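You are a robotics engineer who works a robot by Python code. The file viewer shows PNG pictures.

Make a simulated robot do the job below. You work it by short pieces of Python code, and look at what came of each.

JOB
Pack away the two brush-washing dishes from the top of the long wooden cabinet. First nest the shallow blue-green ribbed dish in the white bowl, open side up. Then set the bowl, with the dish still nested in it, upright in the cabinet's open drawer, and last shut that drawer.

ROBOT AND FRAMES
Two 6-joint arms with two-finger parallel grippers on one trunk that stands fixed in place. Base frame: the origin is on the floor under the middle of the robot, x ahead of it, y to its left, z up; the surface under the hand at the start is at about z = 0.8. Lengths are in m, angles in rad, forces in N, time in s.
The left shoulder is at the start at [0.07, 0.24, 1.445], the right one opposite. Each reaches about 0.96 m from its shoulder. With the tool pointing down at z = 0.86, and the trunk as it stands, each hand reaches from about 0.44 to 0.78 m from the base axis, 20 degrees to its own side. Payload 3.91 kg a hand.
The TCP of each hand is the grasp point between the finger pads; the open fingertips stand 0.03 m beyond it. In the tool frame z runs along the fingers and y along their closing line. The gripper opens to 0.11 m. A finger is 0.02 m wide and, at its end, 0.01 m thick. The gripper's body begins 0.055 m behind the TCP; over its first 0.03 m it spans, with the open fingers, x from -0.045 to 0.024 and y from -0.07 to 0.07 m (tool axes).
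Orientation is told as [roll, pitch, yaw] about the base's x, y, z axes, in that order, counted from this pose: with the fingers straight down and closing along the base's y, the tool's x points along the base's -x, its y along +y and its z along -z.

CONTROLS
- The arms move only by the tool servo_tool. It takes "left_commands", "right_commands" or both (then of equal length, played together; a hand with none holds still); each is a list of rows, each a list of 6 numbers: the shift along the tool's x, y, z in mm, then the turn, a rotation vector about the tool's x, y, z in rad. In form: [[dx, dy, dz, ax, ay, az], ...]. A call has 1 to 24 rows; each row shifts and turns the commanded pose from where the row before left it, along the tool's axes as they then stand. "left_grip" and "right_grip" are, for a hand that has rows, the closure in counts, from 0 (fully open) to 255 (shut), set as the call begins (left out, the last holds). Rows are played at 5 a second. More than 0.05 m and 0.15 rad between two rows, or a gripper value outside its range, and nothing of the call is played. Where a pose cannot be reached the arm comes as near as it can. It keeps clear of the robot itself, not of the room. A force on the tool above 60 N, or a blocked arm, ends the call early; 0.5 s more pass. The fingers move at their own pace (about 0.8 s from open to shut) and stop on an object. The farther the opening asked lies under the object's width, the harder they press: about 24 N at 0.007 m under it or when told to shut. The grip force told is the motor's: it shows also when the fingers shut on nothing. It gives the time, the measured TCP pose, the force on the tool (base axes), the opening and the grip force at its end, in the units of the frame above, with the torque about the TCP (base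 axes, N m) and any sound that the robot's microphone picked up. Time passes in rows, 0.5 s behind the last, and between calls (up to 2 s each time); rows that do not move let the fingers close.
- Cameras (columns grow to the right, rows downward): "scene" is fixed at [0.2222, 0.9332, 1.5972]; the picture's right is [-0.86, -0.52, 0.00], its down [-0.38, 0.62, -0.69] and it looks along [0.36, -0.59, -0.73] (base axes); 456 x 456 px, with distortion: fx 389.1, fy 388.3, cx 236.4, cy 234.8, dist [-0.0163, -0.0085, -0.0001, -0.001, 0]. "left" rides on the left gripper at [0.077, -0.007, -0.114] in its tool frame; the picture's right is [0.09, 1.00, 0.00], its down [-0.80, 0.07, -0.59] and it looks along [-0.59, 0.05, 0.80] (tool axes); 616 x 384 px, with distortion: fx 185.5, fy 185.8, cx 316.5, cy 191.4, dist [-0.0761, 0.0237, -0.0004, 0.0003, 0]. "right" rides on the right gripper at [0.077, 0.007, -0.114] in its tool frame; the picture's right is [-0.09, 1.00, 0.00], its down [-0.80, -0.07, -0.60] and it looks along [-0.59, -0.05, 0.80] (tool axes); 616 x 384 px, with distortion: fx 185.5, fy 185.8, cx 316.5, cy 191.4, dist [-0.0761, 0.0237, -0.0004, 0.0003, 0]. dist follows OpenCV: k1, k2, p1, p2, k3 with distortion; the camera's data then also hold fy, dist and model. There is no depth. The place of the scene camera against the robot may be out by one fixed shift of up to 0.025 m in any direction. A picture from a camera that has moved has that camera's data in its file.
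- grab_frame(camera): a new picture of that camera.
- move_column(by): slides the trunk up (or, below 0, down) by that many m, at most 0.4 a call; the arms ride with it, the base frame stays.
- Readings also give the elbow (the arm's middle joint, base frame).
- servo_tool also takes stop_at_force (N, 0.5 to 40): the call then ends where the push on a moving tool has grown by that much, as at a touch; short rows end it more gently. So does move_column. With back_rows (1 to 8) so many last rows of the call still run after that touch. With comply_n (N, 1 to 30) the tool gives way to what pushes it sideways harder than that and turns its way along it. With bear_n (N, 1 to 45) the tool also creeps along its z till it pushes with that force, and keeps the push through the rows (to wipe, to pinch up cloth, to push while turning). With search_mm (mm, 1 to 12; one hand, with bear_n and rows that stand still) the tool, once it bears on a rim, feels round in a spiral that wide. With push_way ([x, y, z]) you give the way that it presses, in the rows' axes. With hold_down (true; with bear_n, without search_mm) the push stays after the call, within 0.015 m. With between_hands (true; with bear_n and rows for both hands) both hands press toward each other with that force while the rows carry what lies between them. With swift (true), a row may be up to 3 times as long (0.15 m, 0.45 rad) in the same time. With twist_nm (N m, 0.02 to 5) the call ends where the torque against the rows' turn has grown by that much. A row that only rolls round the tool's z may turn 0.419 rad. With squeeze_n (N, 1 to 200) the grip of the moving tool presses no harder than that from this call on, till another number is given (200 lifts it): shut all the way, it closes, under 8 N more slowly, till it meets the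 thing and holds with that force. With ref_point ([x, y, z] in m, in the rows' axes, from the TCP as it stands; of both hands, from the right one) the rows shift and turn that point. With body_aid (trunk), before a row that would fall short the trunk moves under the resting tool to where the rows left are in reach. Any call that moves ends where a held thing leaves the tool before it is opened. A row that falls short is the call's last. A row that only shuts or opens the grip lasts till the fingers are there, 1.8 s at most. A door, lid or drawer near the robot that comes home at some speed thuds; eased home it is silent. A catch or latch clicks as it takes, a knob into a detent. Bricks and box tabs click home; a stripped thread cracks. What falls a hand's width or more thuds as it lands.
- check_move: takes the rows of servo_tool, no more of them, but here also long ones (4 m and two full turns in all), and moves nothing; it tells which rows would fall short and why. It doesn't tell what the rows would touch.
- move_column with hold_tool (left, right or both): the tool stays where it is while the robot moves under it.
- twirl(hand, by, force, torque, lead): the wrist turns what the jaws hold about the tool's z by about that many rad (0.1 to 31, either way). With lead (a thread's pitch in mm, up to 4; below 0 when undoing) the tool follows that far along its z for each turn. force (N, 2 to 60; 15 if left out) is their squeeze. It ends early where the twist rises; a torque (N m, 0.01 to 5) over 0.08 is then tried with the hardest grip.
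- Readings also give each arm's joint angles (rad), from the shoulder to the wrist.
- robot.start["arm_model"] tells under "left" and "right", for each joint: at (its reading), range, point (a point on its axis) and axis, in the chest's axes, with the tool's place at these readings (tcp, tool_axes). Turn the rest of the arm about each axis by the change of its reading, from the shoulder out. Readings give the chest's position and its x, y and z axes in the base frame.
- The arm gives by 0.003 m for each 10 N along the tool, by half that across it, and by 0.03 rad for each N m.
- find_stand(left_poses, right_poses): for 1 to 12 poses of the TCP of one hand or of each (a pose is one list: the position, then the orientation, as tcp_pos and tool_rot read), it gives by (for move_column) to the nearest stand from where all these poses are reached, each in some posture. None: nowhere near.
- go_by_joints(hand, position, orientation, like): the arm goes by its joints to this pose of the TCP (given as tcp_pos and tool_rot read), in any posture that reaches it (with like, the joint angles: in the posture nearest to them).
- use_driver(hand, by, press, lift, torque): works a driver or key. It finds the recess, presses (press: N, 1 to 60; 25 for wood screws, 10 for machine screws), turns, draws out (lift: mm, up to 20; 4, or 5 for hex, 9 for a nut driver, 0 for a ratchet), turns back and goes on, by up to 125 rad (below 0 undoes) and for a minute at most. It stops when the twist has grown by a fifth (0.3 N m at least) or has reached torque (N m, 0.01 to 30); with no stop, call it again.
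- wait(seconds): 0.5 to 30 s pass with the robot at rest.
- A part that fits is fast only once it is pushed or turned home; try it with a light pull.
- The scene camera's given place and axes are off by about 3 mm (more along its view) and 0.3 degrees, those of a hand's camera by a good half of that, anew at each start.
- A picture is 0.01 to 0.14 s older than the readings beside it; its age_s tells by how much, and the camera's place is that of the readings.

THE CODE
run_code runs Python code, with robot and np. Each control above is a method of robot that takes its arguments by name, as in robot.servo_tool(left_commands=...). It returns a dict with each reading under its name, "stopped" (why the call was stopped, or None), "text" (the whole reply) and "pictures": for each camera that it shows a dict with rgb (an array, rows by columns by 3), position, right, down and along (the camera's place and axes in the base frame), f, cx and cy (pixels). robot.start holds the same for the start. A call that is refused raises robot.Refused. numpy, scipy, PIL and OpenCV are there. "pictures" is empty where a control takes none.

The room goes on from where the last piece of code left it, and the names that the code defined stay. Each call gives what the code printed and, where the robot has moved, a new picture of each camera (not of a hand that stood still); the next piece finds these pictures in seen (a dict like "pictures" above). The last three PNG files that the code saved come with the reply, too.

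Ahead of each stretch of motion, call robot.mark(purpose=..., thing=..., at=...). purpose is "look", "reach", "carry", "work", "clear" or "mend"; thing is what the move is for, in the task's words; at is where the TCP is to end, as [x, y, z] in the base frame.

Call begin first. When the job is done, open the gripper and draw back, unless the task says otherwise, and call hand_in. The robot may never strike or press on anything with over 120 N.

Request:
begin()

```text
The code runs in /workdir/runs/start0.
time_s: 0.0
left_tcp_pos: [0.3827, 0.5049, 1.0867]
left_tool_rot: [-0.002, 0.002, 0.0]
left_force: [-0.6, 0.6, -1.1]
left_wrist_torque: [-0.02, 0.05, -0.01]
left_finger_gap: 0.1103
left_grip_force: 0.1
left_joint angles: [-0.393, 1.442, 0.0, 2.042, 1.274, -1.279, 0.489]
left_elbow: [0.0672, 0.6449, 1.3887]
right_tcp_pos: [0.7239, -0.2384, 1.1024]
right_tool_rot: [-0.001, 0.002, -0.002]
right_force: [0.0, 0.0, -0.9]
right_wrist_torque: [-0.01, -0.02, -0.02]
right_finger_gap: 0.1101
right_grip_force: 0.0
right_joint angles: [0.808, 0.002, 0.0, 1.152, 0.002, -1.96, 0.0]
right_elbow: [0.38, -0.2402, 1.1777]
trunk travel left (down, up): [-0.94, 0.0]
chest position: [0.004, 0.0001, 1.4442]
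chest axes: [[1.0, 0.0, -0.0028], [0.0, 1.0, -0.0015], [0.0028, 0.0015, 1.0]]
at 0 s; pictures: scene, right, left
```

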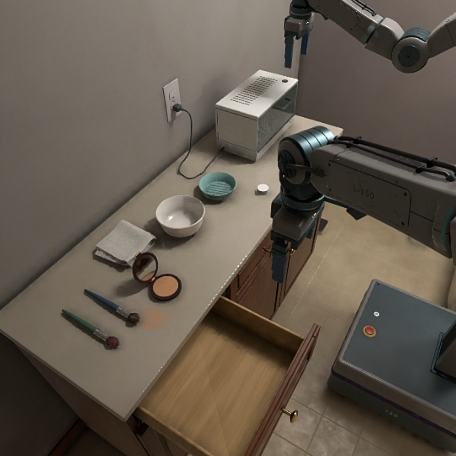

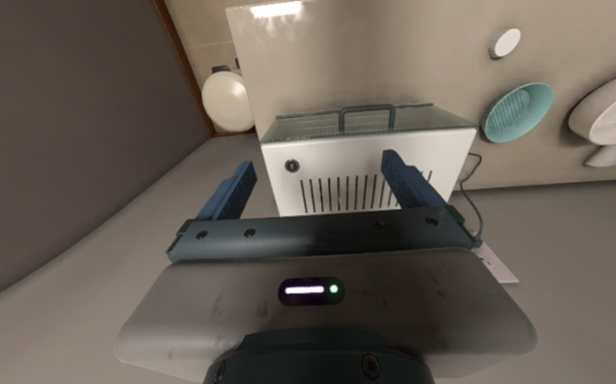

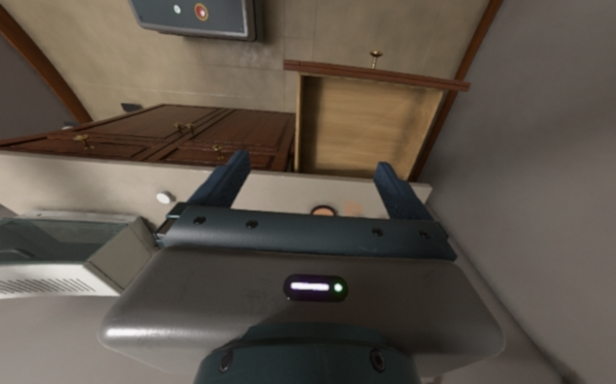

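```python
import pprint
st=robot.start
for k,v in st.items():
    if k!='pictures': print(k, v)
for c,p in st['pictures'].items():
    print(c,{k:(v if k!='rgb' else v.shape) for k,v in p.items()})
from PIL import Image
def up(p,box=None,s=3,name='a.png'):
    im=Image.fromarray(np.asarray(p['rgb']).astype(np.uint8))
    if box: im=im.crop(box)
    im=im.resize((int(im.width*s),int(im.height*s)),Image.BICUBIC); im.save(name)
P0=st['pictures']
up(P0['scene'],None,2.5,'a.png');up(P0['right'],None,2,'b.png');up(P0['left'],None,2,'c.png')
```

```text
stopped None
text time_s: 0.0
left_tcp_pos: [0.3827, 0.5049, 1.0867]
left_tool_rot: [-0.002, 0.002, 0.0]
left_force: [-0.6, 0.6, -1.1]
left_wrist_torque: [-0.02, 0.05, -0.01]
left_finger_gap: 0.1103
left_grip_force: 0.1
left_joint angles: [-0.393, 1.442, 0.0, 2.042, 1.274, -1.279, 0.489]
left_elbow: [0.0672, 0.6449, 1.3887]
right_tcp_pos: [0.7239, -0.2384, 1.1024]
right_tool_rot: [-0.001, 0.002, -0.002]
right_force: [0.0, 0.0, -0.9]
right_wrist_torque: [-0.01, -0.02, -0.02]
right_finger_gap: 0.1101
right_grip_force: 0.0
right_joint angles: [0.808, 0.002, 0.0, 1.152, 0.002, -1.96, 0.0]
right_elbow: [0.38, -0.2402, 1.1777]
trunk travel left (down, up): [-0.94, 0.0]
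chest position: [0.004, 0.0001, 1.4442]
chest axes: [[1.0, 0.0, -0.0028], [0.0, 1.0, -0.0015], [0.0028, 0.0015, 1.0]]
time_s 0.0
left_tcp_pos [0.3827, 0.5049, 1.0867]
left_tool_rot [-0.002, 0.002, 0.0]
left_force [-0.6, 0.6, -1.1]
left_wrist_torque [-0.02, 0.05, -0.01]
left_finger_gap 0.1103
left_grip_force 0.1
left_joint angles [-0.393, 1.442, 0.0, 2.042, 1.274, -1.279, 0.489]
left_elbow [0.0672, 0.6449, 1.3887]
right_tcp_pos [0.7239, -0.2384, 1.1024]
right_tool_rot [-0.001, 0.002, -0.002]
right_force [0.0, 0.0, -0.9]
right_wrist_torque [-0.01, -0.02, -0.02]
right_finger_gap 0.1101
right_grip_force 0.0
right_joint angles [0.808, 0.002, 0.0, 1.152, 0.002, -1.96, 0.0]
right_elbow [0.38, -0.2402, 1.1777]
trunk travel left (down, up) [-0.94, 0.0]
chest position [0.004, 0.0001, 1.4442]
chest axes [[1.0, 0.0, -0.0028], [0.0, 1.0, -0.0015], [0.0028, 0.0015, 1.0]]
arm_model {'left': {'at': [-0.39322, 1.44147, 0.0, 2.04273, 1.27322, -1.27845, 0.48956], 'range': [[-1.15192, 2.96706], [-0.40143, 2.56563], [0.0, 0.0], [0.03491, 2.51327], [-2.86234, 2.86234], [-2.00713, 2.00713], [-3.00197, 3.00197]], 'point': [[0.0659, 0.1637, 0.0011], [0.0659, 0.2379, 0.0012], [0.0599, 0.3599, -0.0133], [0.0643, 0.6445, -0.0547], [0.1693, 0.6103, -0.0931], [0.3764, 0.5001, -0.163], [0.3766, 0.5001, -0.218]], 'axis': [[0.0, -1.0, -0.0015], [0.9248, 0.0006, -0.3805], [0.0, 0.0, 0.0], [-0.3773, -0.1277, -0.9172], [-0.846, 0.4504, 0.2853], [-0.4708, -0.8823, -0.0032], [-0.0041, -0.0014, 1.0]], 'slides': [False, False, False, False, False, False, False], 'tcp': [0.3772, 0.5003, -0.353], 'tool_axes': [[-1.0, 0.0007, -0.0041], [0.0007, 1.0, 0.0014], [0.0041, 0.0014, -1.0]]}, 'right': {'at': [0.80861, 0.00122, 0.0, 1.15279, 0.0014, -1.95966, 0.0], 'range': [[-1.15192, 2.96706], [-0.40143, 2.56563], [0.0,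 0.0], [0.03491, 2.51327], [-2.86234, 2.86234], [-2.00713, 2.00713], [-3.00197, 3.00197]], 'point': [[0.0659, -0.1679, 0.0006], [0.0659, -0.2421, 0.0005], [0.1551, -0.2421, -0.0842], [0.3771, -0.2422, -0.2672], [0.4911, -0.2423, -0.2415], [0.7172, -0.2426, -0.1477], [0.7175, -0.2425, -0.2027]], 'axis': [[0.0, -1.0, -0.0015], [-0.6884, 0.0011, -0.7253], [0.0, 0.0, 0.0], [-0.0008, -1.0, -0.0007], [0.9236, -0.001, 0.3834], [-0.0003, -1.0, -0.0019], [0.0047, 0.0019, -1.0]], 'slides': [False, False, False, False, False, False, False], 'tcp': [0.7181, -0.2422, -0.3377], 'tool_axes': [[-1.0, 0.0003, -0.0047], [0.0003, 1.0, 0.0019], [0.0047, 0.0019, -1.0]]}}
scene {'position': array([0.2222, 0.9332, 1.5972]), 'right': array([-0.8554, -0.5179,  0.    ]), 'down': array([-0.3762,  0.6214, -0.6872]), 'along': array([ 0.3559, -0.5879, -0.7265]), 'f': 389.1, 'cx': 236.4, 'cy': 234.8, 'fy': 388.3, 'dist': array([-0.0163, -0.0085, -0.0001, -0.001 ,  0.    ]), 'model': 'radial', 'age_s': 0.018, 'rgb': (456, 456, 3)}
right {'position': array([ 0.6466, -0.2319,  1.2156]), 'right': array([ 0.0871,  0.9962, -0.003 ]), 'down': array([ 0.8016, -0.0683,  0.5941]), 'along': array([ 0.5916, -0.0542, -0.8044]), 'f': 185.5, 'cx': 316.5, 'cy': 191.4, 'fy': 185.8, 'dist': array([-0.0761,  0.0237, -0.0004,  0.0003,  0.    ]), 'model': 'radial', 'age_s': 0.027, 'rgb': (384, 616, 3)}
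left {'position': array([0.3078, 0.4965, 1.2007]), 'right': array([-0.0876,  0.9962, -0.0011]), 'down': array([0.8023, 0.0712, 0.5926]), 'along': array([ 0.5904,  0.0511, -0.8055]), 'f': 185.5, 'cx': 316.5, 'cy': 191.4, 'fy': 185.8, 'dist': array([-0.0761,  0.0237, -0.0004,  0.0003,  0.    ]), 'model': 'radial', 'age_s': 0.036, 'rgb': (384, 616, 3)}
at 0 s; pictures: a.png, b.png, c.png
```

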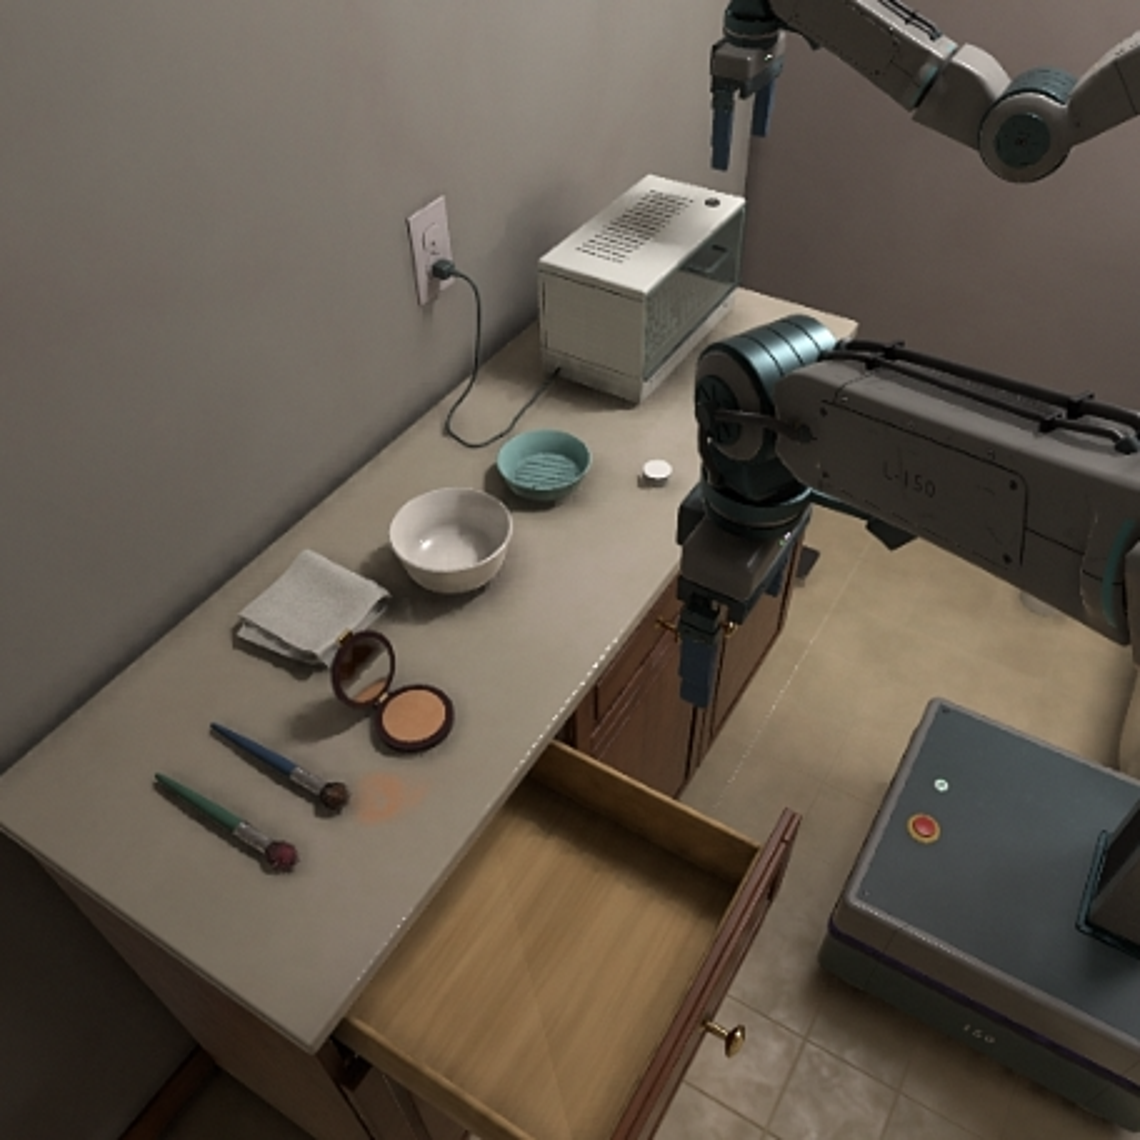

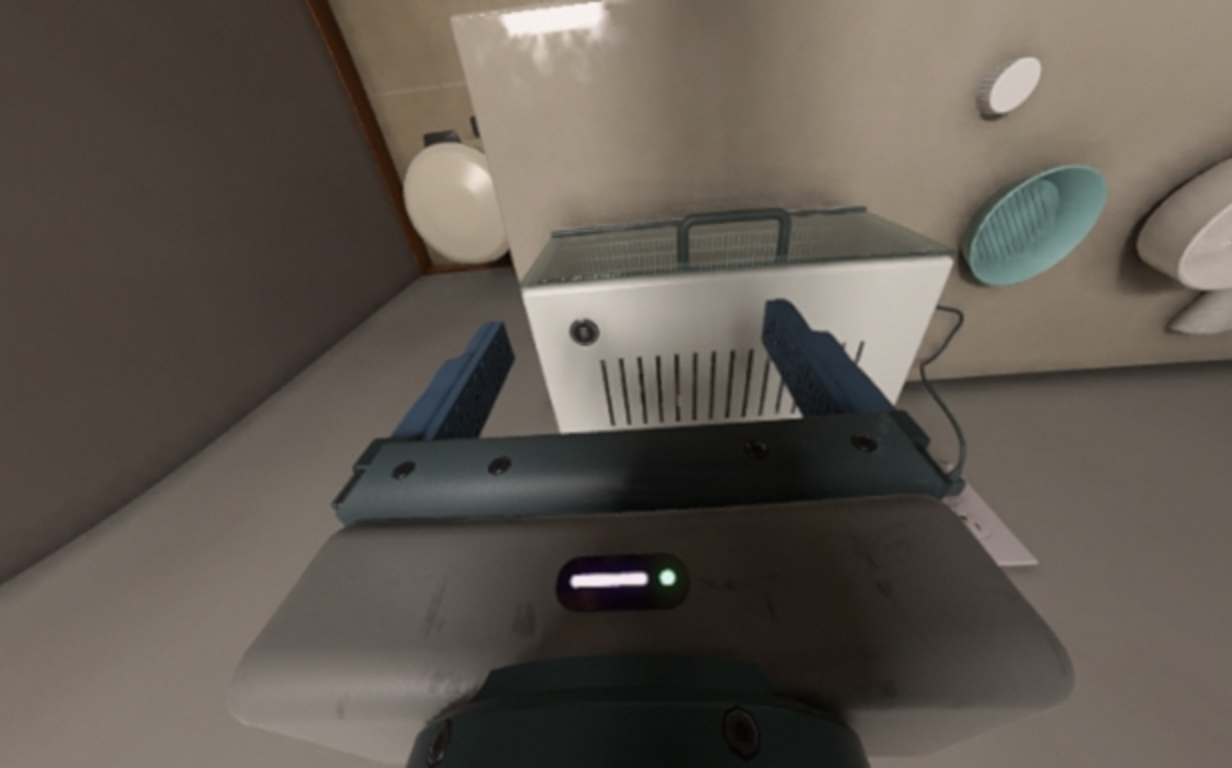

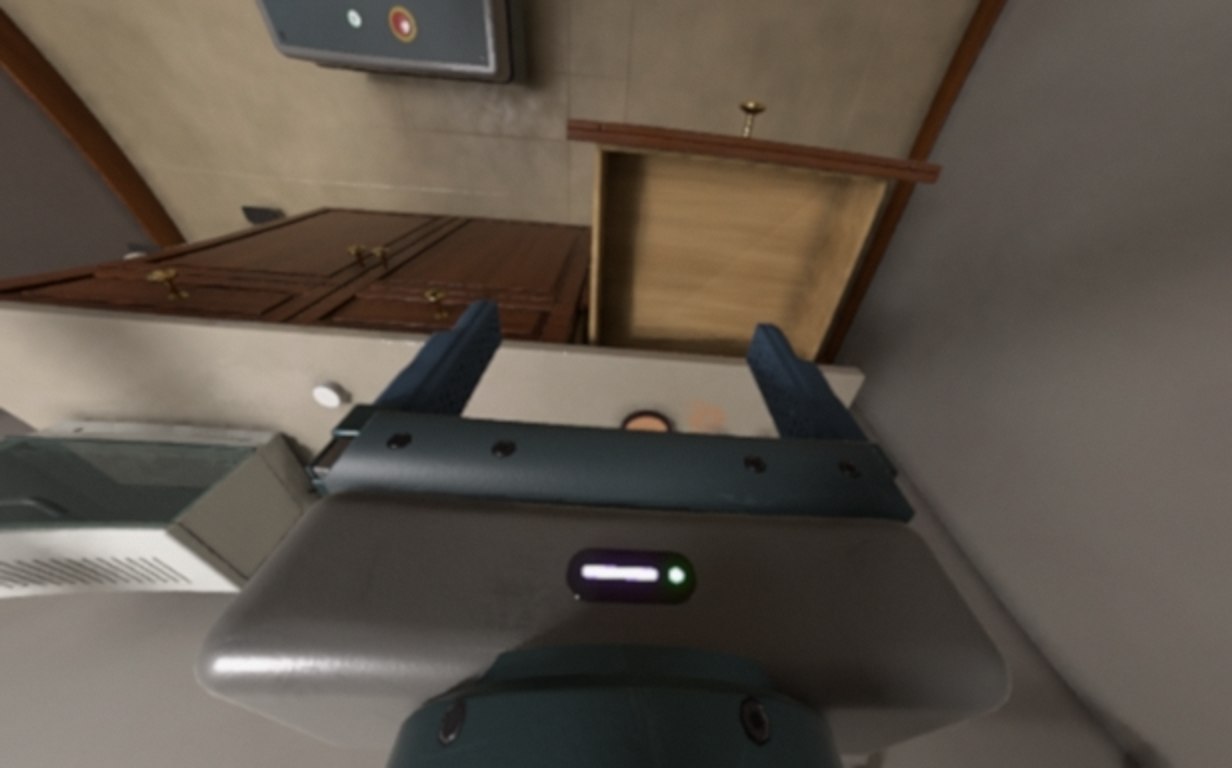

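```python
import cv2
from scipy.spatial.transform import Rotation as Rot
from scipy.optimize import least_squares
from PIL import ImageDraw
def K(p): return np.array([[p['f'],0,p['cx']],[0,p['fy'],p['cy']],[0,0,1.]])
def RC(p): return np.array([p['right'],p['down'],p['along']],float)
def ray(p,u,v):
    n=cv2.undistortPointsIter(np.array([[[u,v]]],float),K(p),np.array(p['dist']),None,None,(3,100,1e-9))[0,0]
    d=RC(p).T@np.array([n[0],n[1],1]); return np.array(p['position']),d/np.linalg.norm(d)
def onz(p,u,v,z):
    o,d=ray(p,u,v); return o+d*(z-o[2])/d[2]
def proj(p,X):
    X=np.atleast_2d(X).astype(float); c=(X-p['position'])@np.linalg.inv(RC(p))
    return cv2.projectPoints(c,np.zeros(3),np.zeros(3),K(p),np.array(p['dist']))[0][:,0]
def tri(obs):
    A=np.zeros((3,3));b=np.zeros(3);R=[]
    for p,u,v in obs:
        o,d=ray(p,u,v);M=np.eye(3)-np.outer(d,d);A+=M;b+=M@o;R.append((M,o))
    X=np.linalg.solve(A,b); return X.round(4),[round(np.linalg.norm(M@(X-o)),4) for M,o in R]
def zoom(p,box,s,name,curves=(),grid=10):
    im=Image.fromarray(np.asarray(p['rgb']).astype(np.uint8)).crop(box)
    im=im.resize((int(im.width*s),int(im.height*s)),Image.BICUBIC)
    d=ImageDraw.Draw(im)
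    f=lambda u,v:((u+.5-box[0])*s,(v+.5-box[1])*s)
    if grid:
        for u in range(-(-box[0]//grid)*grid,box[2],grid):
            x=f(u,0)[0]; d.line([x,0,x,8],fill='yellow'); d.text((x+2,8),str(u),fill='yellow')
        for v in range(-(-box[1]//grid)*grid,box[3],grid):
            y=f(0,v)[1]; d.line([0,y,8,y],fill='yellow'); d.text((10,y-4),str(v),fill='yellow')
    for X,col in curves:
        for u,v in proj(p,X):
            x,y=f(u,v); d.ellipse([x-1.5,y-1.5,x+1.5,y+1.5],fill=col)
    im.save(name)
zoom(P0['scene'],(145,155,275,250),9,'a.png')
zoom(P0['right'],(466,15,616,175),7,'b.png')
zoom(P0['left'],(270,35,490,205),5,'c.png')
```

```text
at 0 s; pictures: a.png, b.png, c.png
```

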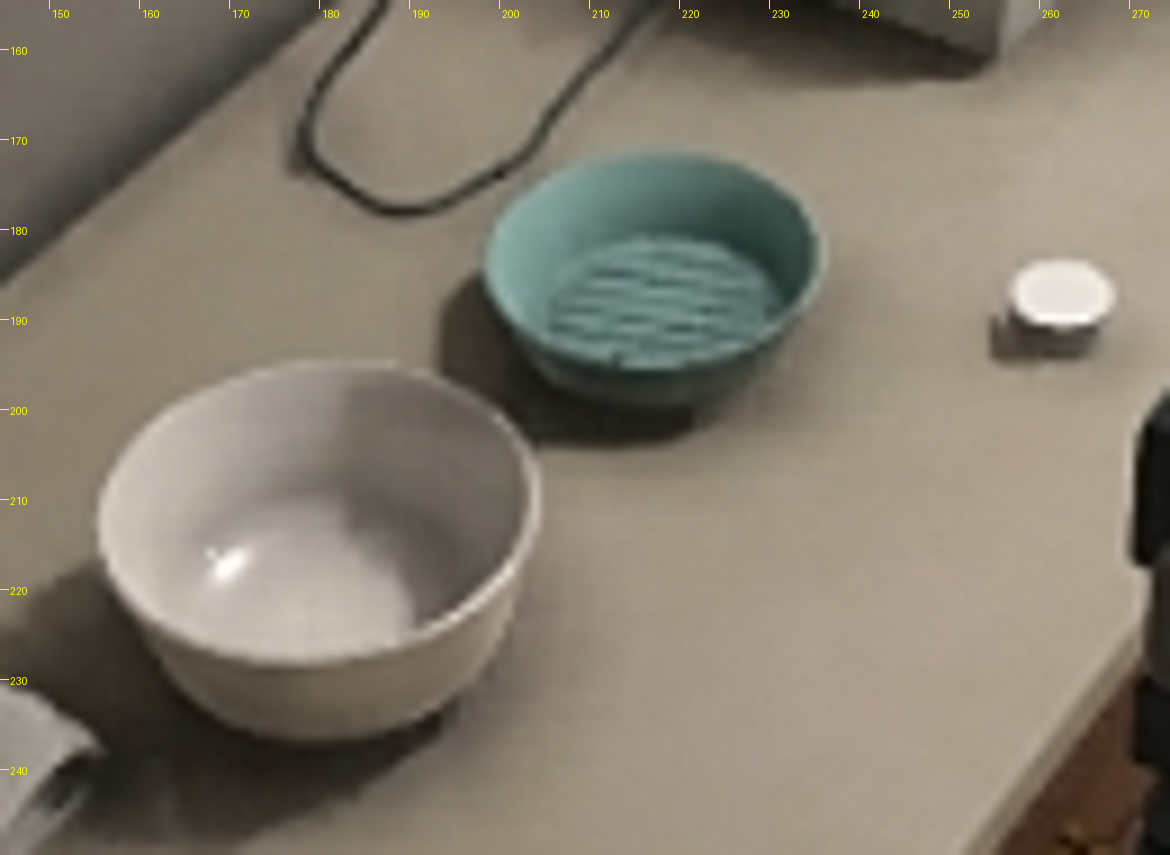

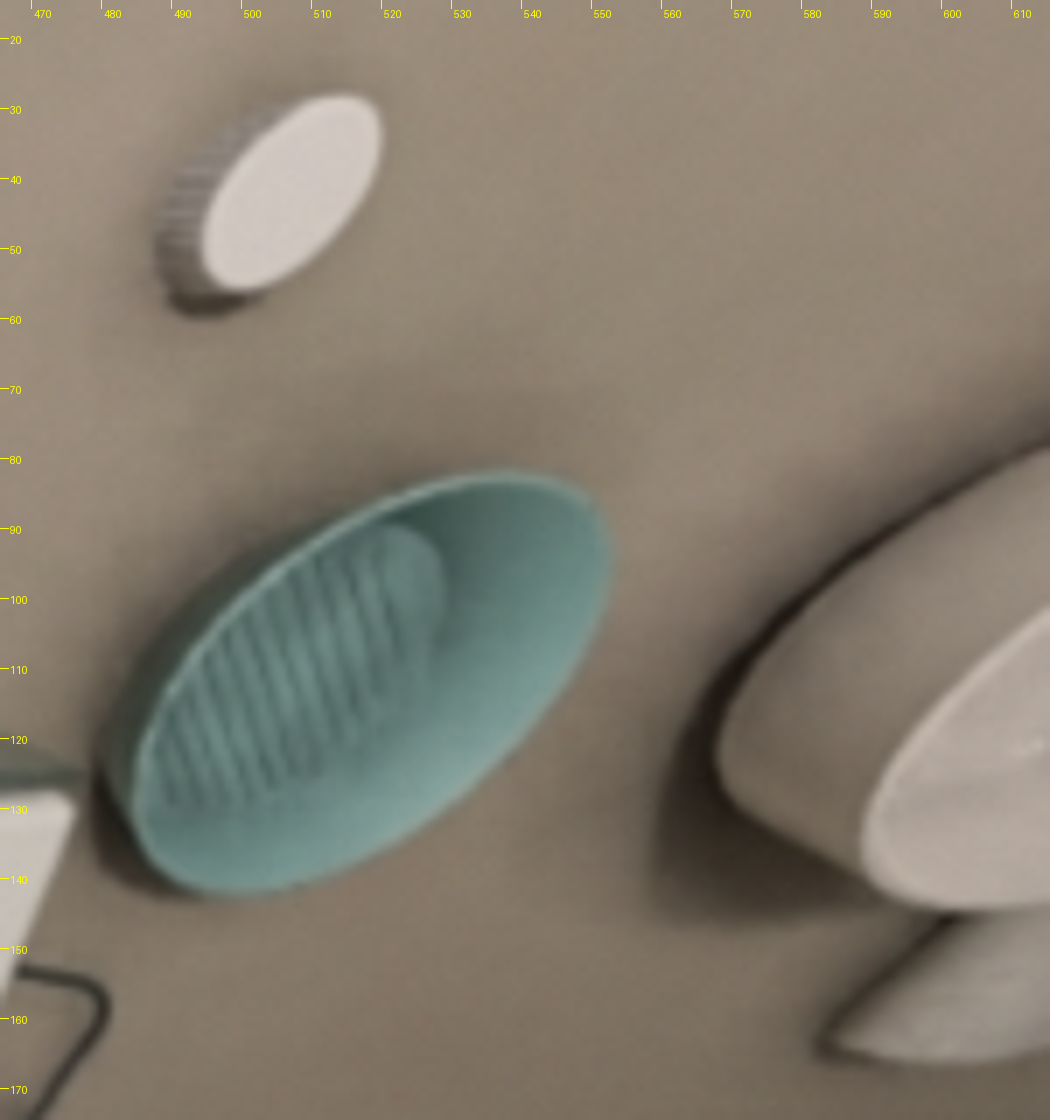

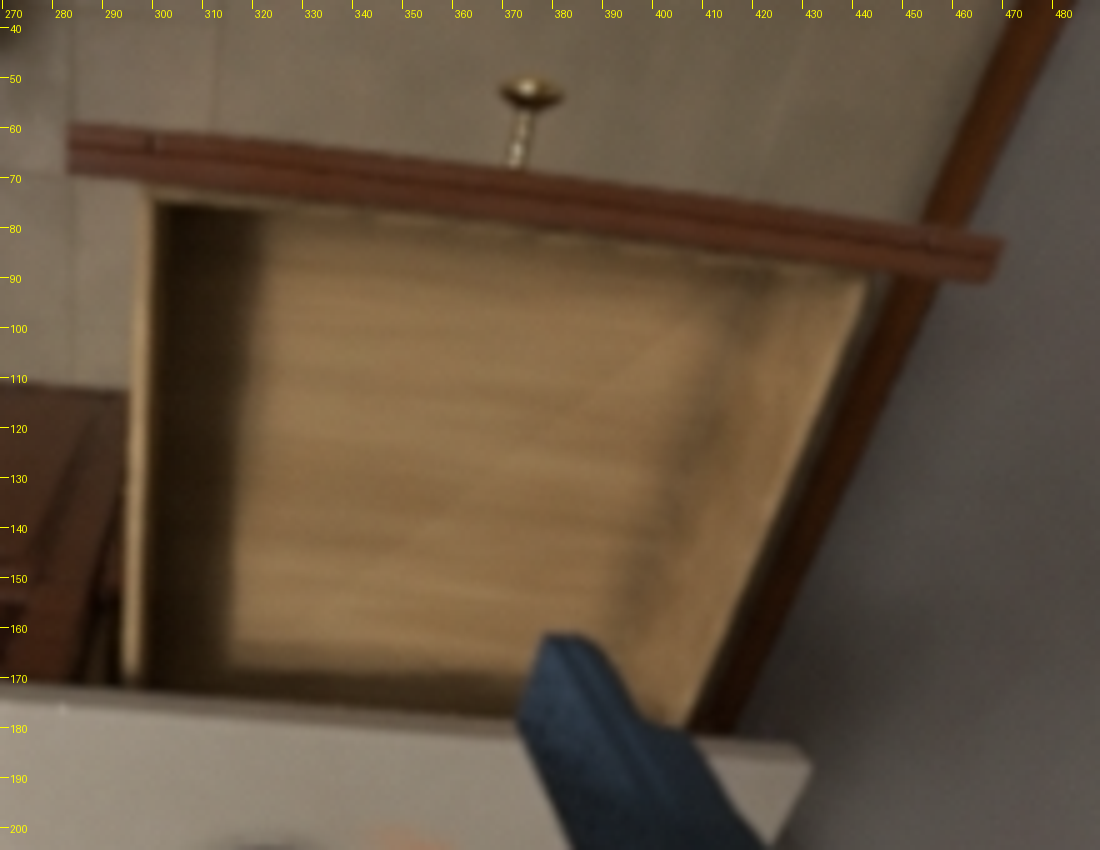

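```python
zoom(P0['scene'],(110,276,340,456),5,'a.png')
zoom(P0['left'],(60,120,270,290),5,'b.png')
zoom(P0['scene'],(200,0,360,170),6,'c.png')
```

```text
at 0 s; pictures: a.png, b.png, c.png
```

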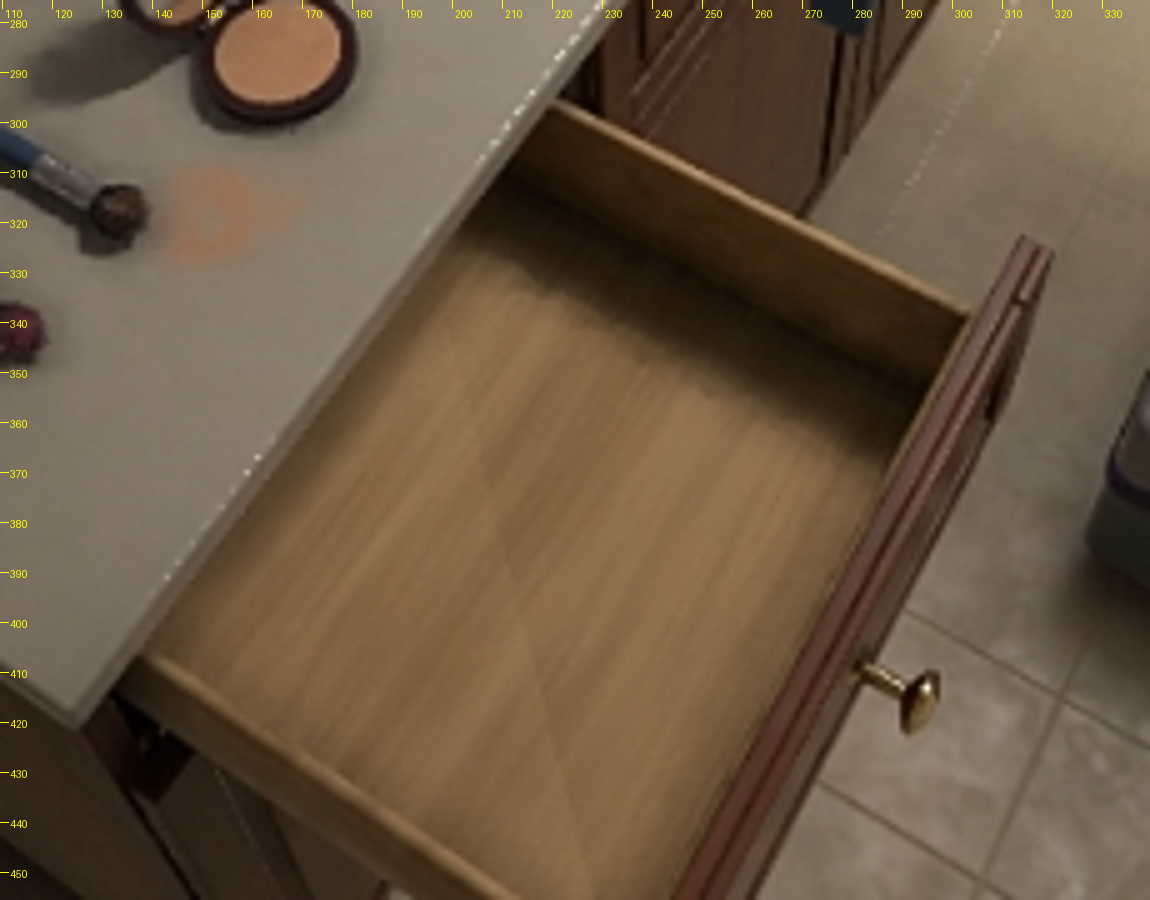

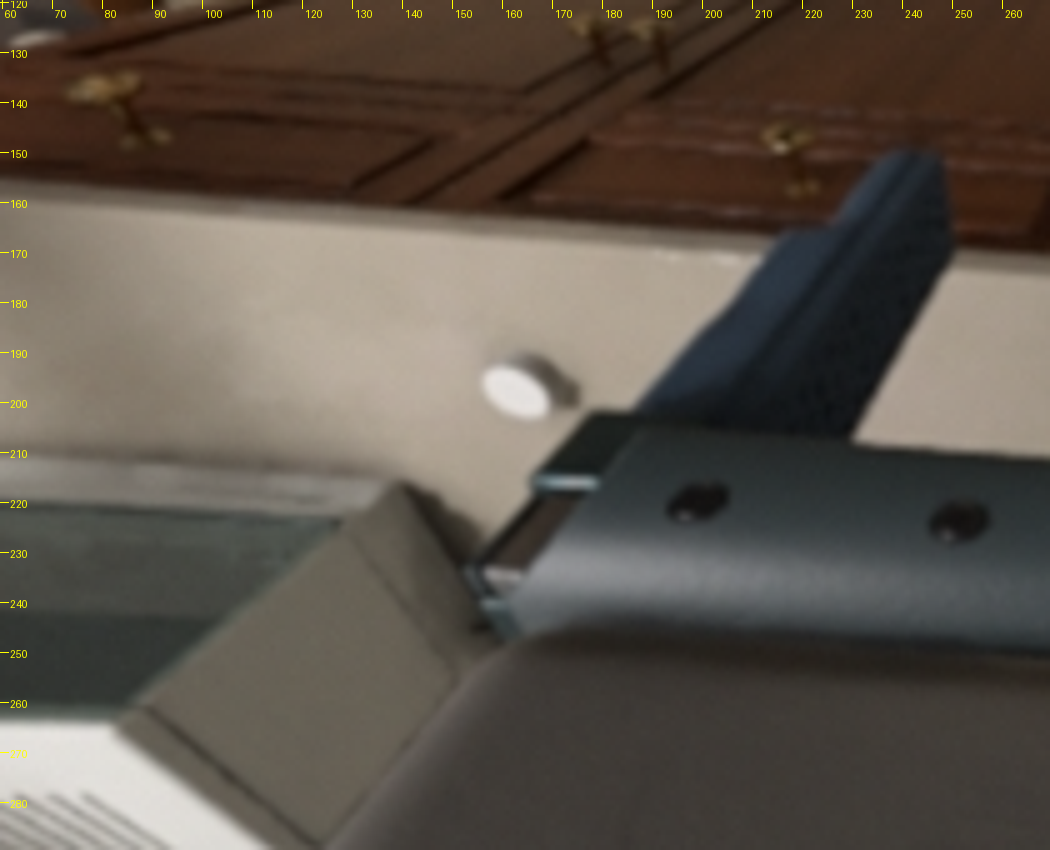

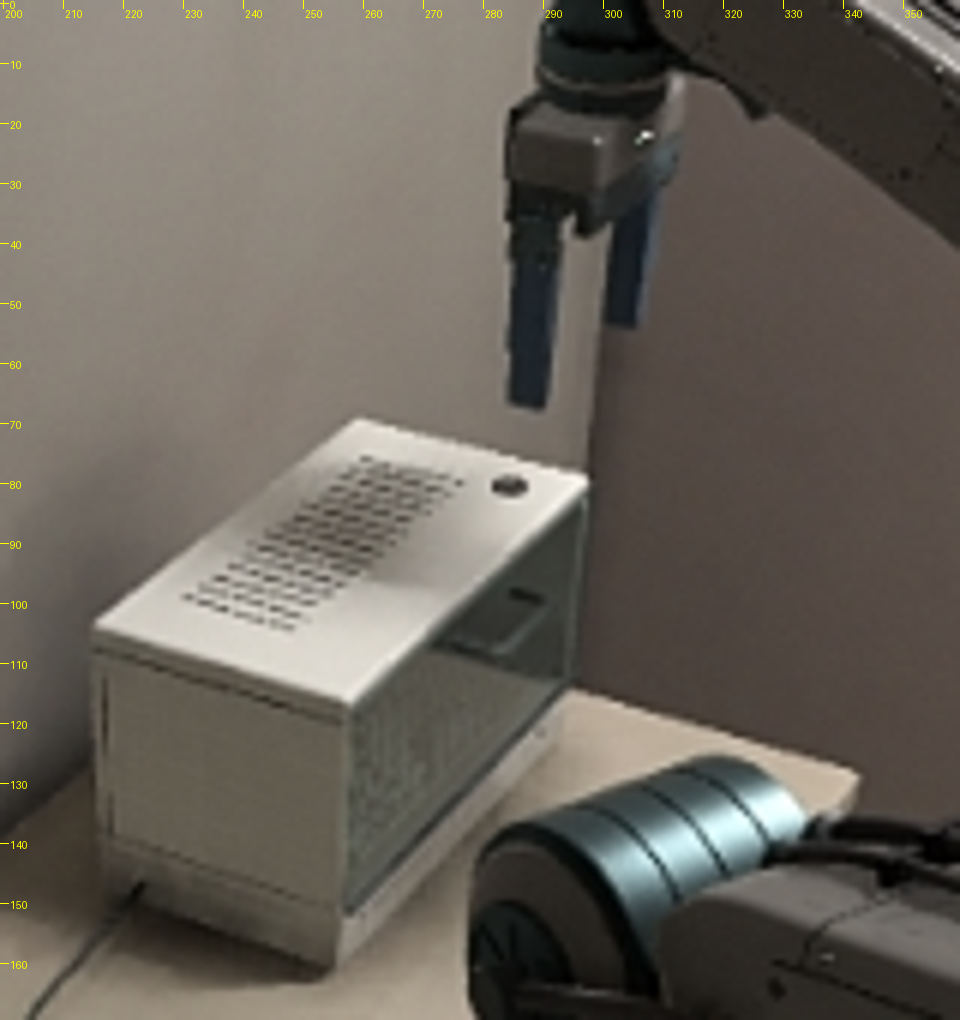

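```python
S,R_,L_=P0['scene'],P0['right'],P0['left']
LM={'cap':[(S,262.5,187.1),(R_,507.2,42.0),(L_,162.8,197.8)],
'dryerTop':[(S,257.5,116.5),(R_,476,128.5),(L_,82.5,265)],
'dryerbtn':[(S,284.4,80.4),(R_,291.7,165.5)],
'dryerTop2':[(S,297.5,79),(R_,261.5,144.5)],
'cabR':[(S,342.7,128.7),(R_,225.5,8)],
'cabL':[(S,124.3,418),(L_,431.5,187.8)],
'knob':[(S,294,416),(L_,375.8,53)],
'frontR_out':[(S,320.3,326),(L_,283.3,59.2)],
'frontR_in':[(S,314.3,322.7),(L_,283,68.7)],
'dryerBot':[(S,255.5,161),(L_,139.5,215.5)],
'estop':[(S,369.4,330.5),(L_,200.5,11)],
}
for k,o in LM.items(): print(k,tri(o), tri(o[1:]) if len(o)>2 else '')
# fingertip check
for h in ['left','right']:
    t=np.array(st[h+'_tcp_pos'])
    print(h,proj(S,[t+[0,.06,-.03],t+[0,-.06,-.03]]))
```

```text
cap (array([0.6444, 0.0955, 0.8206]), [np.float64(0.0087), np.float64(0.0032), np.float64(0.0065)]) (array([0.6481, 0.0992, 0.8169]), [np.float64(0.0006), np.float64(0.0006)])
dryerTop (array([ 0.7357, -0.0267,  0.9754]), [np.float64(0.008), np.float64(0.0016), np.float64(0.0074)]) (array([ 0.7396, -0.0223,  0.9713]), [np.float64(0.0007), np.float64(0.0007)])
dryerbtn (array([ 0.7629, -0.2776,  0.9895]), [np.float64(0.0027), np.float64(0.0027)]) 
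dryerTop2 (array([ 0.7294, -0.3121,  0.9887]), [np.float64(0.0029), np.float64(0.0029)]) 
cabR (array([ 0.5561, -0.3789,  0.8089]), [np.float64(0.007), np.float64(0.007)]) 
cabL (array([0.5484, 0.8239, 0.8083]), [np.float64(0.0073), np.float64(0.0073)]) 
knob (array([0.275 , 0.6206, 0.7157]), [np.float64(0.0092), np.float64(0.0092)]) 
frontR_out (array([0.3047, 0.4341, 0.794 ]), [np.float64(0.0081), np.float64(0.0081)]) 
frontR_in (array([0.3199, 0.4342, 0.7965]), [np.float64(0.008), np.float64(0.008)]) 
dryerBot (array([0.7147, 0.0043, 0.8322]), [np.float64(0.0066), np.float64(0.0066)]) 
estop (array([0.186 , 0.0594, 0.3086]), [np.float64(0.0094), np.float64(0.0094)]) 
left [[267.57973478 282.66402804]
 [297.38403852 238.79906366]]
right [[283.13284957  69.31994401]
 [299.25199255  56.10449398]]
at 0 s; pictures: none, as the robot has not moved
```

```python
zoom(S,(255,190,335,300),9,'a.png')
zoom(R_,(210,0,330,180),6,'b.png')
def mod(p,dt,dr):
    q=dict(p); M=Rot.from_rotvec(dr).as_matrix()
    q['position']=np.array(p['position'])+dt
    for k in ['right','down','along']: q[k]=M@np.array(p[k])
    return q
tl=np.array(st['left_tcp_pos']);tr=np.array(st['right_tcp_pos'])
known=[(tr+[0,.062,-.03],287.2,67.3),(tr+[0,-.056,-.03],303,54)]
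names=[k for k in LM if k not in('dryerBot',)]
def res(x):
    cams={id(S):mod(S,x[0:3],x[3:6]),id(R_):mod(R_,x[6:9],x[9:12]),id(L_):mod(L_,x[12:15],x[15:18])}
    r=list(x[0:3]/.015)+list(x[3:6]/.004)+list(x[6:9]/.0015)+list(x[9:12]/.003)+list(x[12:15]/.0015)+list(x[15:18]/.003)
    for i,k in enumerate(names):
        X=x[18+3*i:21+3*i]
        for p,u,v in LM[k]: r+=list((proj(cams[id(p)],X)[0]-[u,v])/.7)
    for X,u,v in known: r+=list((proj(cams[id(S)],X)[0]-[u,v])/.8)
    return np.array(r)
x0=np.r_[np.zeros(18),np.concatenate([tri(LM[k])[0] for k in names])]
so=least_squares(res,x0); print(so.x[:18].round(4).reshape(-1,3),so.cost)
for i,k in enumerate(names): print(k,so.x[18+3*i:21+3*i].round(4))
print(so.fun.round(1))
Sc=mod(S,so.x[:3],so.x[3:6]); print(proj(Sc,[tl+[0,.062,-.03],tl+[0,-.056,-.03]]))
```

```text
[[ 0.017   0.0015 -0.0082]
 [ 0.0024 -0.0005 -0.0037]
 [ 0.0009  0.0002  0.0003]
 [ 0.0002 -0.001   0.0002]
 [-0.0006 -0.0002  0.0001]
 [-0.0014  0.0005  0.0008]] 3.165208888449885
cap [0.6488 0.0985 0.8179]
dryerTop [ 0.74   -0.0229  0.9722]
dryerbtn [ 0.7743 -0.2799  0.9761]
dryerTop2 [ 0.7393 -0.3165  0.9743]
cabR [ 0.5622 -0.3779  0.8009]
cabL [0.5574 0.8282 0.8026]
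knob [0.2825 0.623  0.7079]
frontR_out [0.3123 0.4324 0.7794]
frontR_in [0.328  0.4319 0.7799]
estop [0.192  0.0557 0.2944]
[ 1.1  0.1 -0.5  0.6 -0.1 -0.9  0.6  0.1  0.2  0.1 -0.3  0.1 -0.4 -0.1
  0.1 -0.5  0.2  0.3  0.   0.4 -0.  -0.  -0.2  0.3 -0.1  0.3  0.   0.1
 -0.2 -0.1  0.1  0.   0.   0.   0.7  0.3  0.1  0.3 -0.   0.  -0.  -0.
 -0.4 -0.4  0.2 -0.7 -0.2 -0.1 -0.  -0.2  0.2  0.1  0.   0.2  0.2  0.1
  0.   0.1  0.  -0.   0.   0.  -0.2 -0.4 -0.3 -0.1]
[[276.3058382  283.32620235]
 [305.10771621 239.1505663 ]]
at 0 s; pictures: a.png, b.png
```

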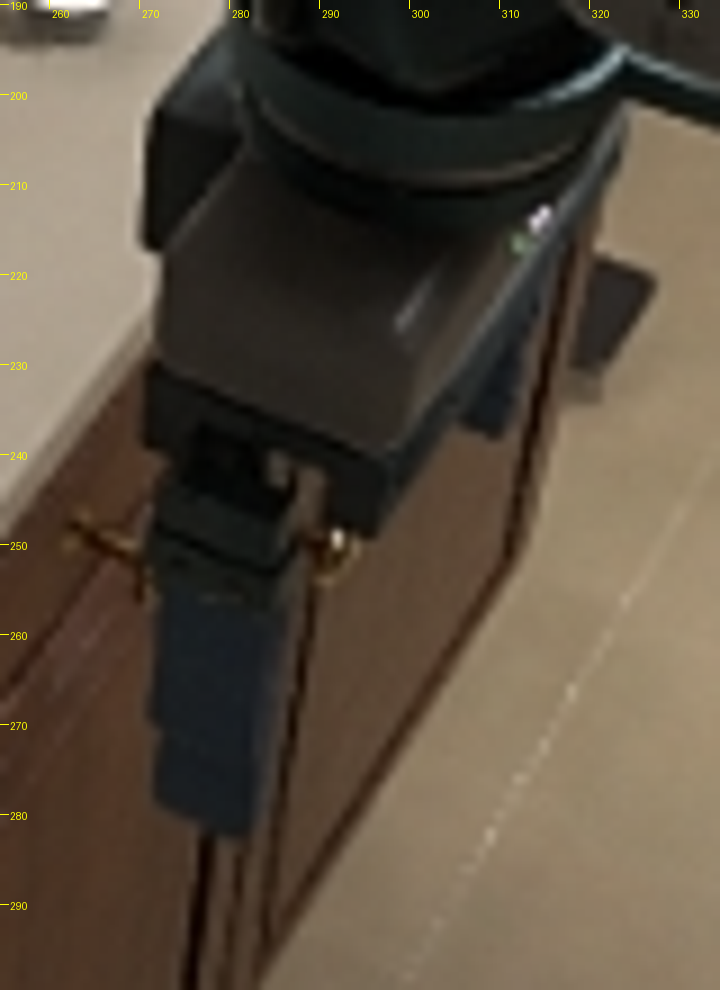

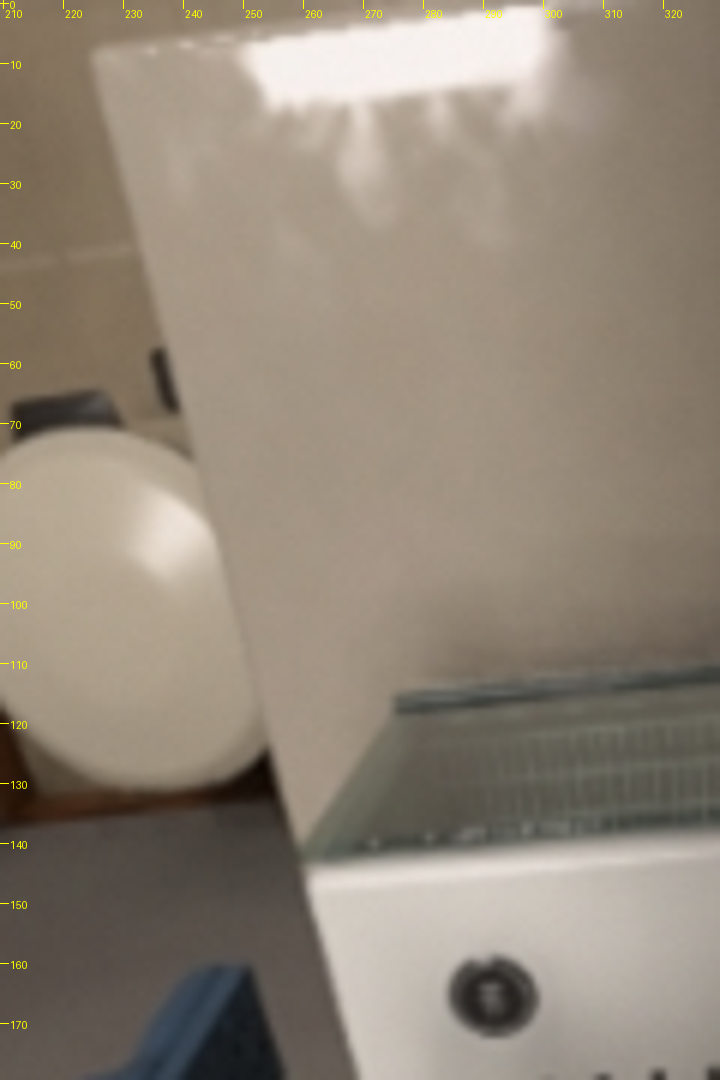

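```python
dS=so.x[:6].copy();dR=so.x[6:12].copy();dL=so.x[12:18].copy()
Rc=mod(R_,dR[:3],dR[3:]);Lc=mod(L_,dL[:3],dL[3:])
def zp(pts,box,s): return np.array(pts,float)/s+np.array(box[:2])-.5
def circ(c,r,n=60):
    a=np.linspace(0,2*np.pi,n,endpoint=False); return np.array(c)+np.c_[r*np.cos(a),r*np.sin(a),0*a]
def fitc(obs,x0,zfix=None):
    def f(x):
        z=x[2] if zfix is None else zfix
        r=[np.linalg.norm(onz(p,u,v,z)[:2]-x[:2])-x[3] for p,pts in obs for u,v in pts]
        return np.array(r+[x[2]-z])
    s=least_squares(f,x0); return s.x.round(4),np.abs(s.fun).max().round(4)
dS_=zp([(485,262),(510,208),(560,172),(620,153),(670,149),(730,158),(790,190),(820,230),(826,258),(810,300),(760,345),(700,365),(650,370),(580,362),(520,328),(495,295)],(145,155),9)
dR_=zp([(133,800),(150,725),(200,650),(280,570),(350,518),(430,482),(510,470),(570,482),(605,520),(613,560),(595,630),(540,720),(460,800),(380,855),(300,888),(230,895),(170,875),(140,840)],(466,15),7)
bS_=zp([(98,522),(115,465),(170,405),(250,368),(340,358),(420,368),(490,405),(530,455),(541,495),(525,555),(470,612),(400,648),(300,666),(220,655),(150,618),(110,568)],(145,155),9)
bR_=zp([(862,845),(880,785),(930,715),(990,655),(1045,608),(875,880),(920,903),(980,910),(1040,907)],(466,15),7)
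D,e=fitc([(Sc,dS_),(Rc,dR_)],[.75,.15,.83,.05]);print('dish',D,e)
B,e=fitc([(Sc,bS_),(Rc,bR_)],[.75,.3,.86,.07]);print('bowl',B,e)
# dish inner floor
fS=zp([(548,305),(575,265),(620,242),(670,236),(720,245),(760,270),(778,305)],(145,155),9)
fR=zp([(390,524),(425,535),(444,575),(440,630)],(466,15),7)
print('dish floor',fitc([(Sc,fS),(Rc,fR)],[.75,.15,.81,.04]), fitc([(Sc,fS),(Rc,fR)],[.75,.15,.81,.04],.805))
cv=[(circ(D[:3],D[3]),'red'),(circ(B[:3],B[3]),'red'),(circ([*D[:2],.801],.04),'yellow'),(circ([*B[:2],.801],.04),'yellow'),(circ([*B[:2],.82],.055),'blue')]
zoom(Sc,(145,155,275,250),9,'a.png',cv)
zoom(Rc,(466,15,616,175),7,'b.png',cv)
# drawer
for nm,(x,y) in {'side top front':(968,316),'side top back':(556,103),'lside top a':(145,655),'lside b':(515,897)}.items():
    u,v=zp([(x,y)],(110,276),5)[0]; print(nm,[onz(Sc,u,v,z).round(3) for z in(.74,.75,.76)])
for nm,(x,y) in {'floor front':(922,392),'floor back':(508,178)}.items():
    u,v=zp([(x,y)],(110,276),5)[0]; print(nm,[onz(Sc,u,v,z).round(3) for z in(.65,.66,.67,.68)])
for nm,(x,y) in {'side top front':(147,195),'side top back':(130,680),'lside f':(870,285),'lside b':(682,722)}.items():
    u,v=zp([(x,y)],(270,35),5)[0]; print('L',nm,[onz(Lc,u,v,z).round(3) for z in(.74,.75,.76)])
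print('wall',onz(Sc,0,309,.801),onz(Sc,150,184,.801))
print('compact',onz(Sc,165.5,286,.815),onz(Sc,147,253,.87),'cloth',onz(Sc,155.5,237,.815),onz(Sc,122,220,.815))
```

```text
dish [0.77   0.1679 0.8335 0.058 ] 0.0022
bowl [0.7715 0.3496 0.8633 0.0674] 0.002
dish floor (array([0.7672, 0.1672, 0.8101, 0.0399]), np.float64(0.0006)) (array([0.7687, 0.1666, 0.805 , 0.0435]), np.float64(0.0034))
side top front [array([0.338, 0.461, 0.74 ]), array([0.337, 0.467, 0.75 ]), array([0.336, 0.472, 0.76 ])]
side top back [array([0.574, 0.459, 0.74 ]), array([0.57 , 0.465, 0.75 ]), array([0.566, 0.471, 0.76 ])]
lside top a [array([0.572, 0.786, 0.74 ]), array([0.568, 0.788, 0.75 ]), array([0.564, 0.79 , 0.76 ])]
lside b [array([0.386, 0.783, 0.74 ]), array([0.384, 0.785, 0.75 ]), array([0.383, 0.787, 0.76 ])]
floor front [array([0.351, 0.463, 0.65 ]), array([0.35 , 0.468, 0.66 ]), array([0.349, 0.473, 0.67 ]), array([0.348, 0.478, 0.68 ])]
floor back [array([0.605, 0.465, 0.65 ]), array([0.601, 0.47 , 0.66 ]), array([0.598, 0.475, 0.67 ]), array([0.594, 0.48 , 0.68 ])]
L side top front [array([0.336, 0.46 , 0.74 ]), array([0.335, 0.461, 0.75 ]), array([0.335, 0.461, 0.76 ])]
L side top back [array([0.576, 0.459, 0.74 ]), array([0.571, 0.46 , 0.75 ]), array([0.565, 0.461, 0.76 ])]
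L lside f [array([0.337, 0.789, 0.74 ]), array([0.337, 0.782, 0.75 ]), array([0.336, 0.776, 0.76 ])]
L lside b [array([0.575, 0.786, 0.74 ]), array([0.569, 0.78 , 0.75 ]), array([0.563, 0.774, 0.76 ])]
wall [0.97907361 0.7946381  0.801     ] [0.97257004 0.24889496 0.801     ]
compact [0.67546835 0.54548534 0.815     ] [0.74428817 0.5182553  0.87      ] cloth [0.80037002 0.42992075 0.815     ] [0.92423505 0.42699208 0.815     ]
at 0 s; pictures: a.png, b.png
```

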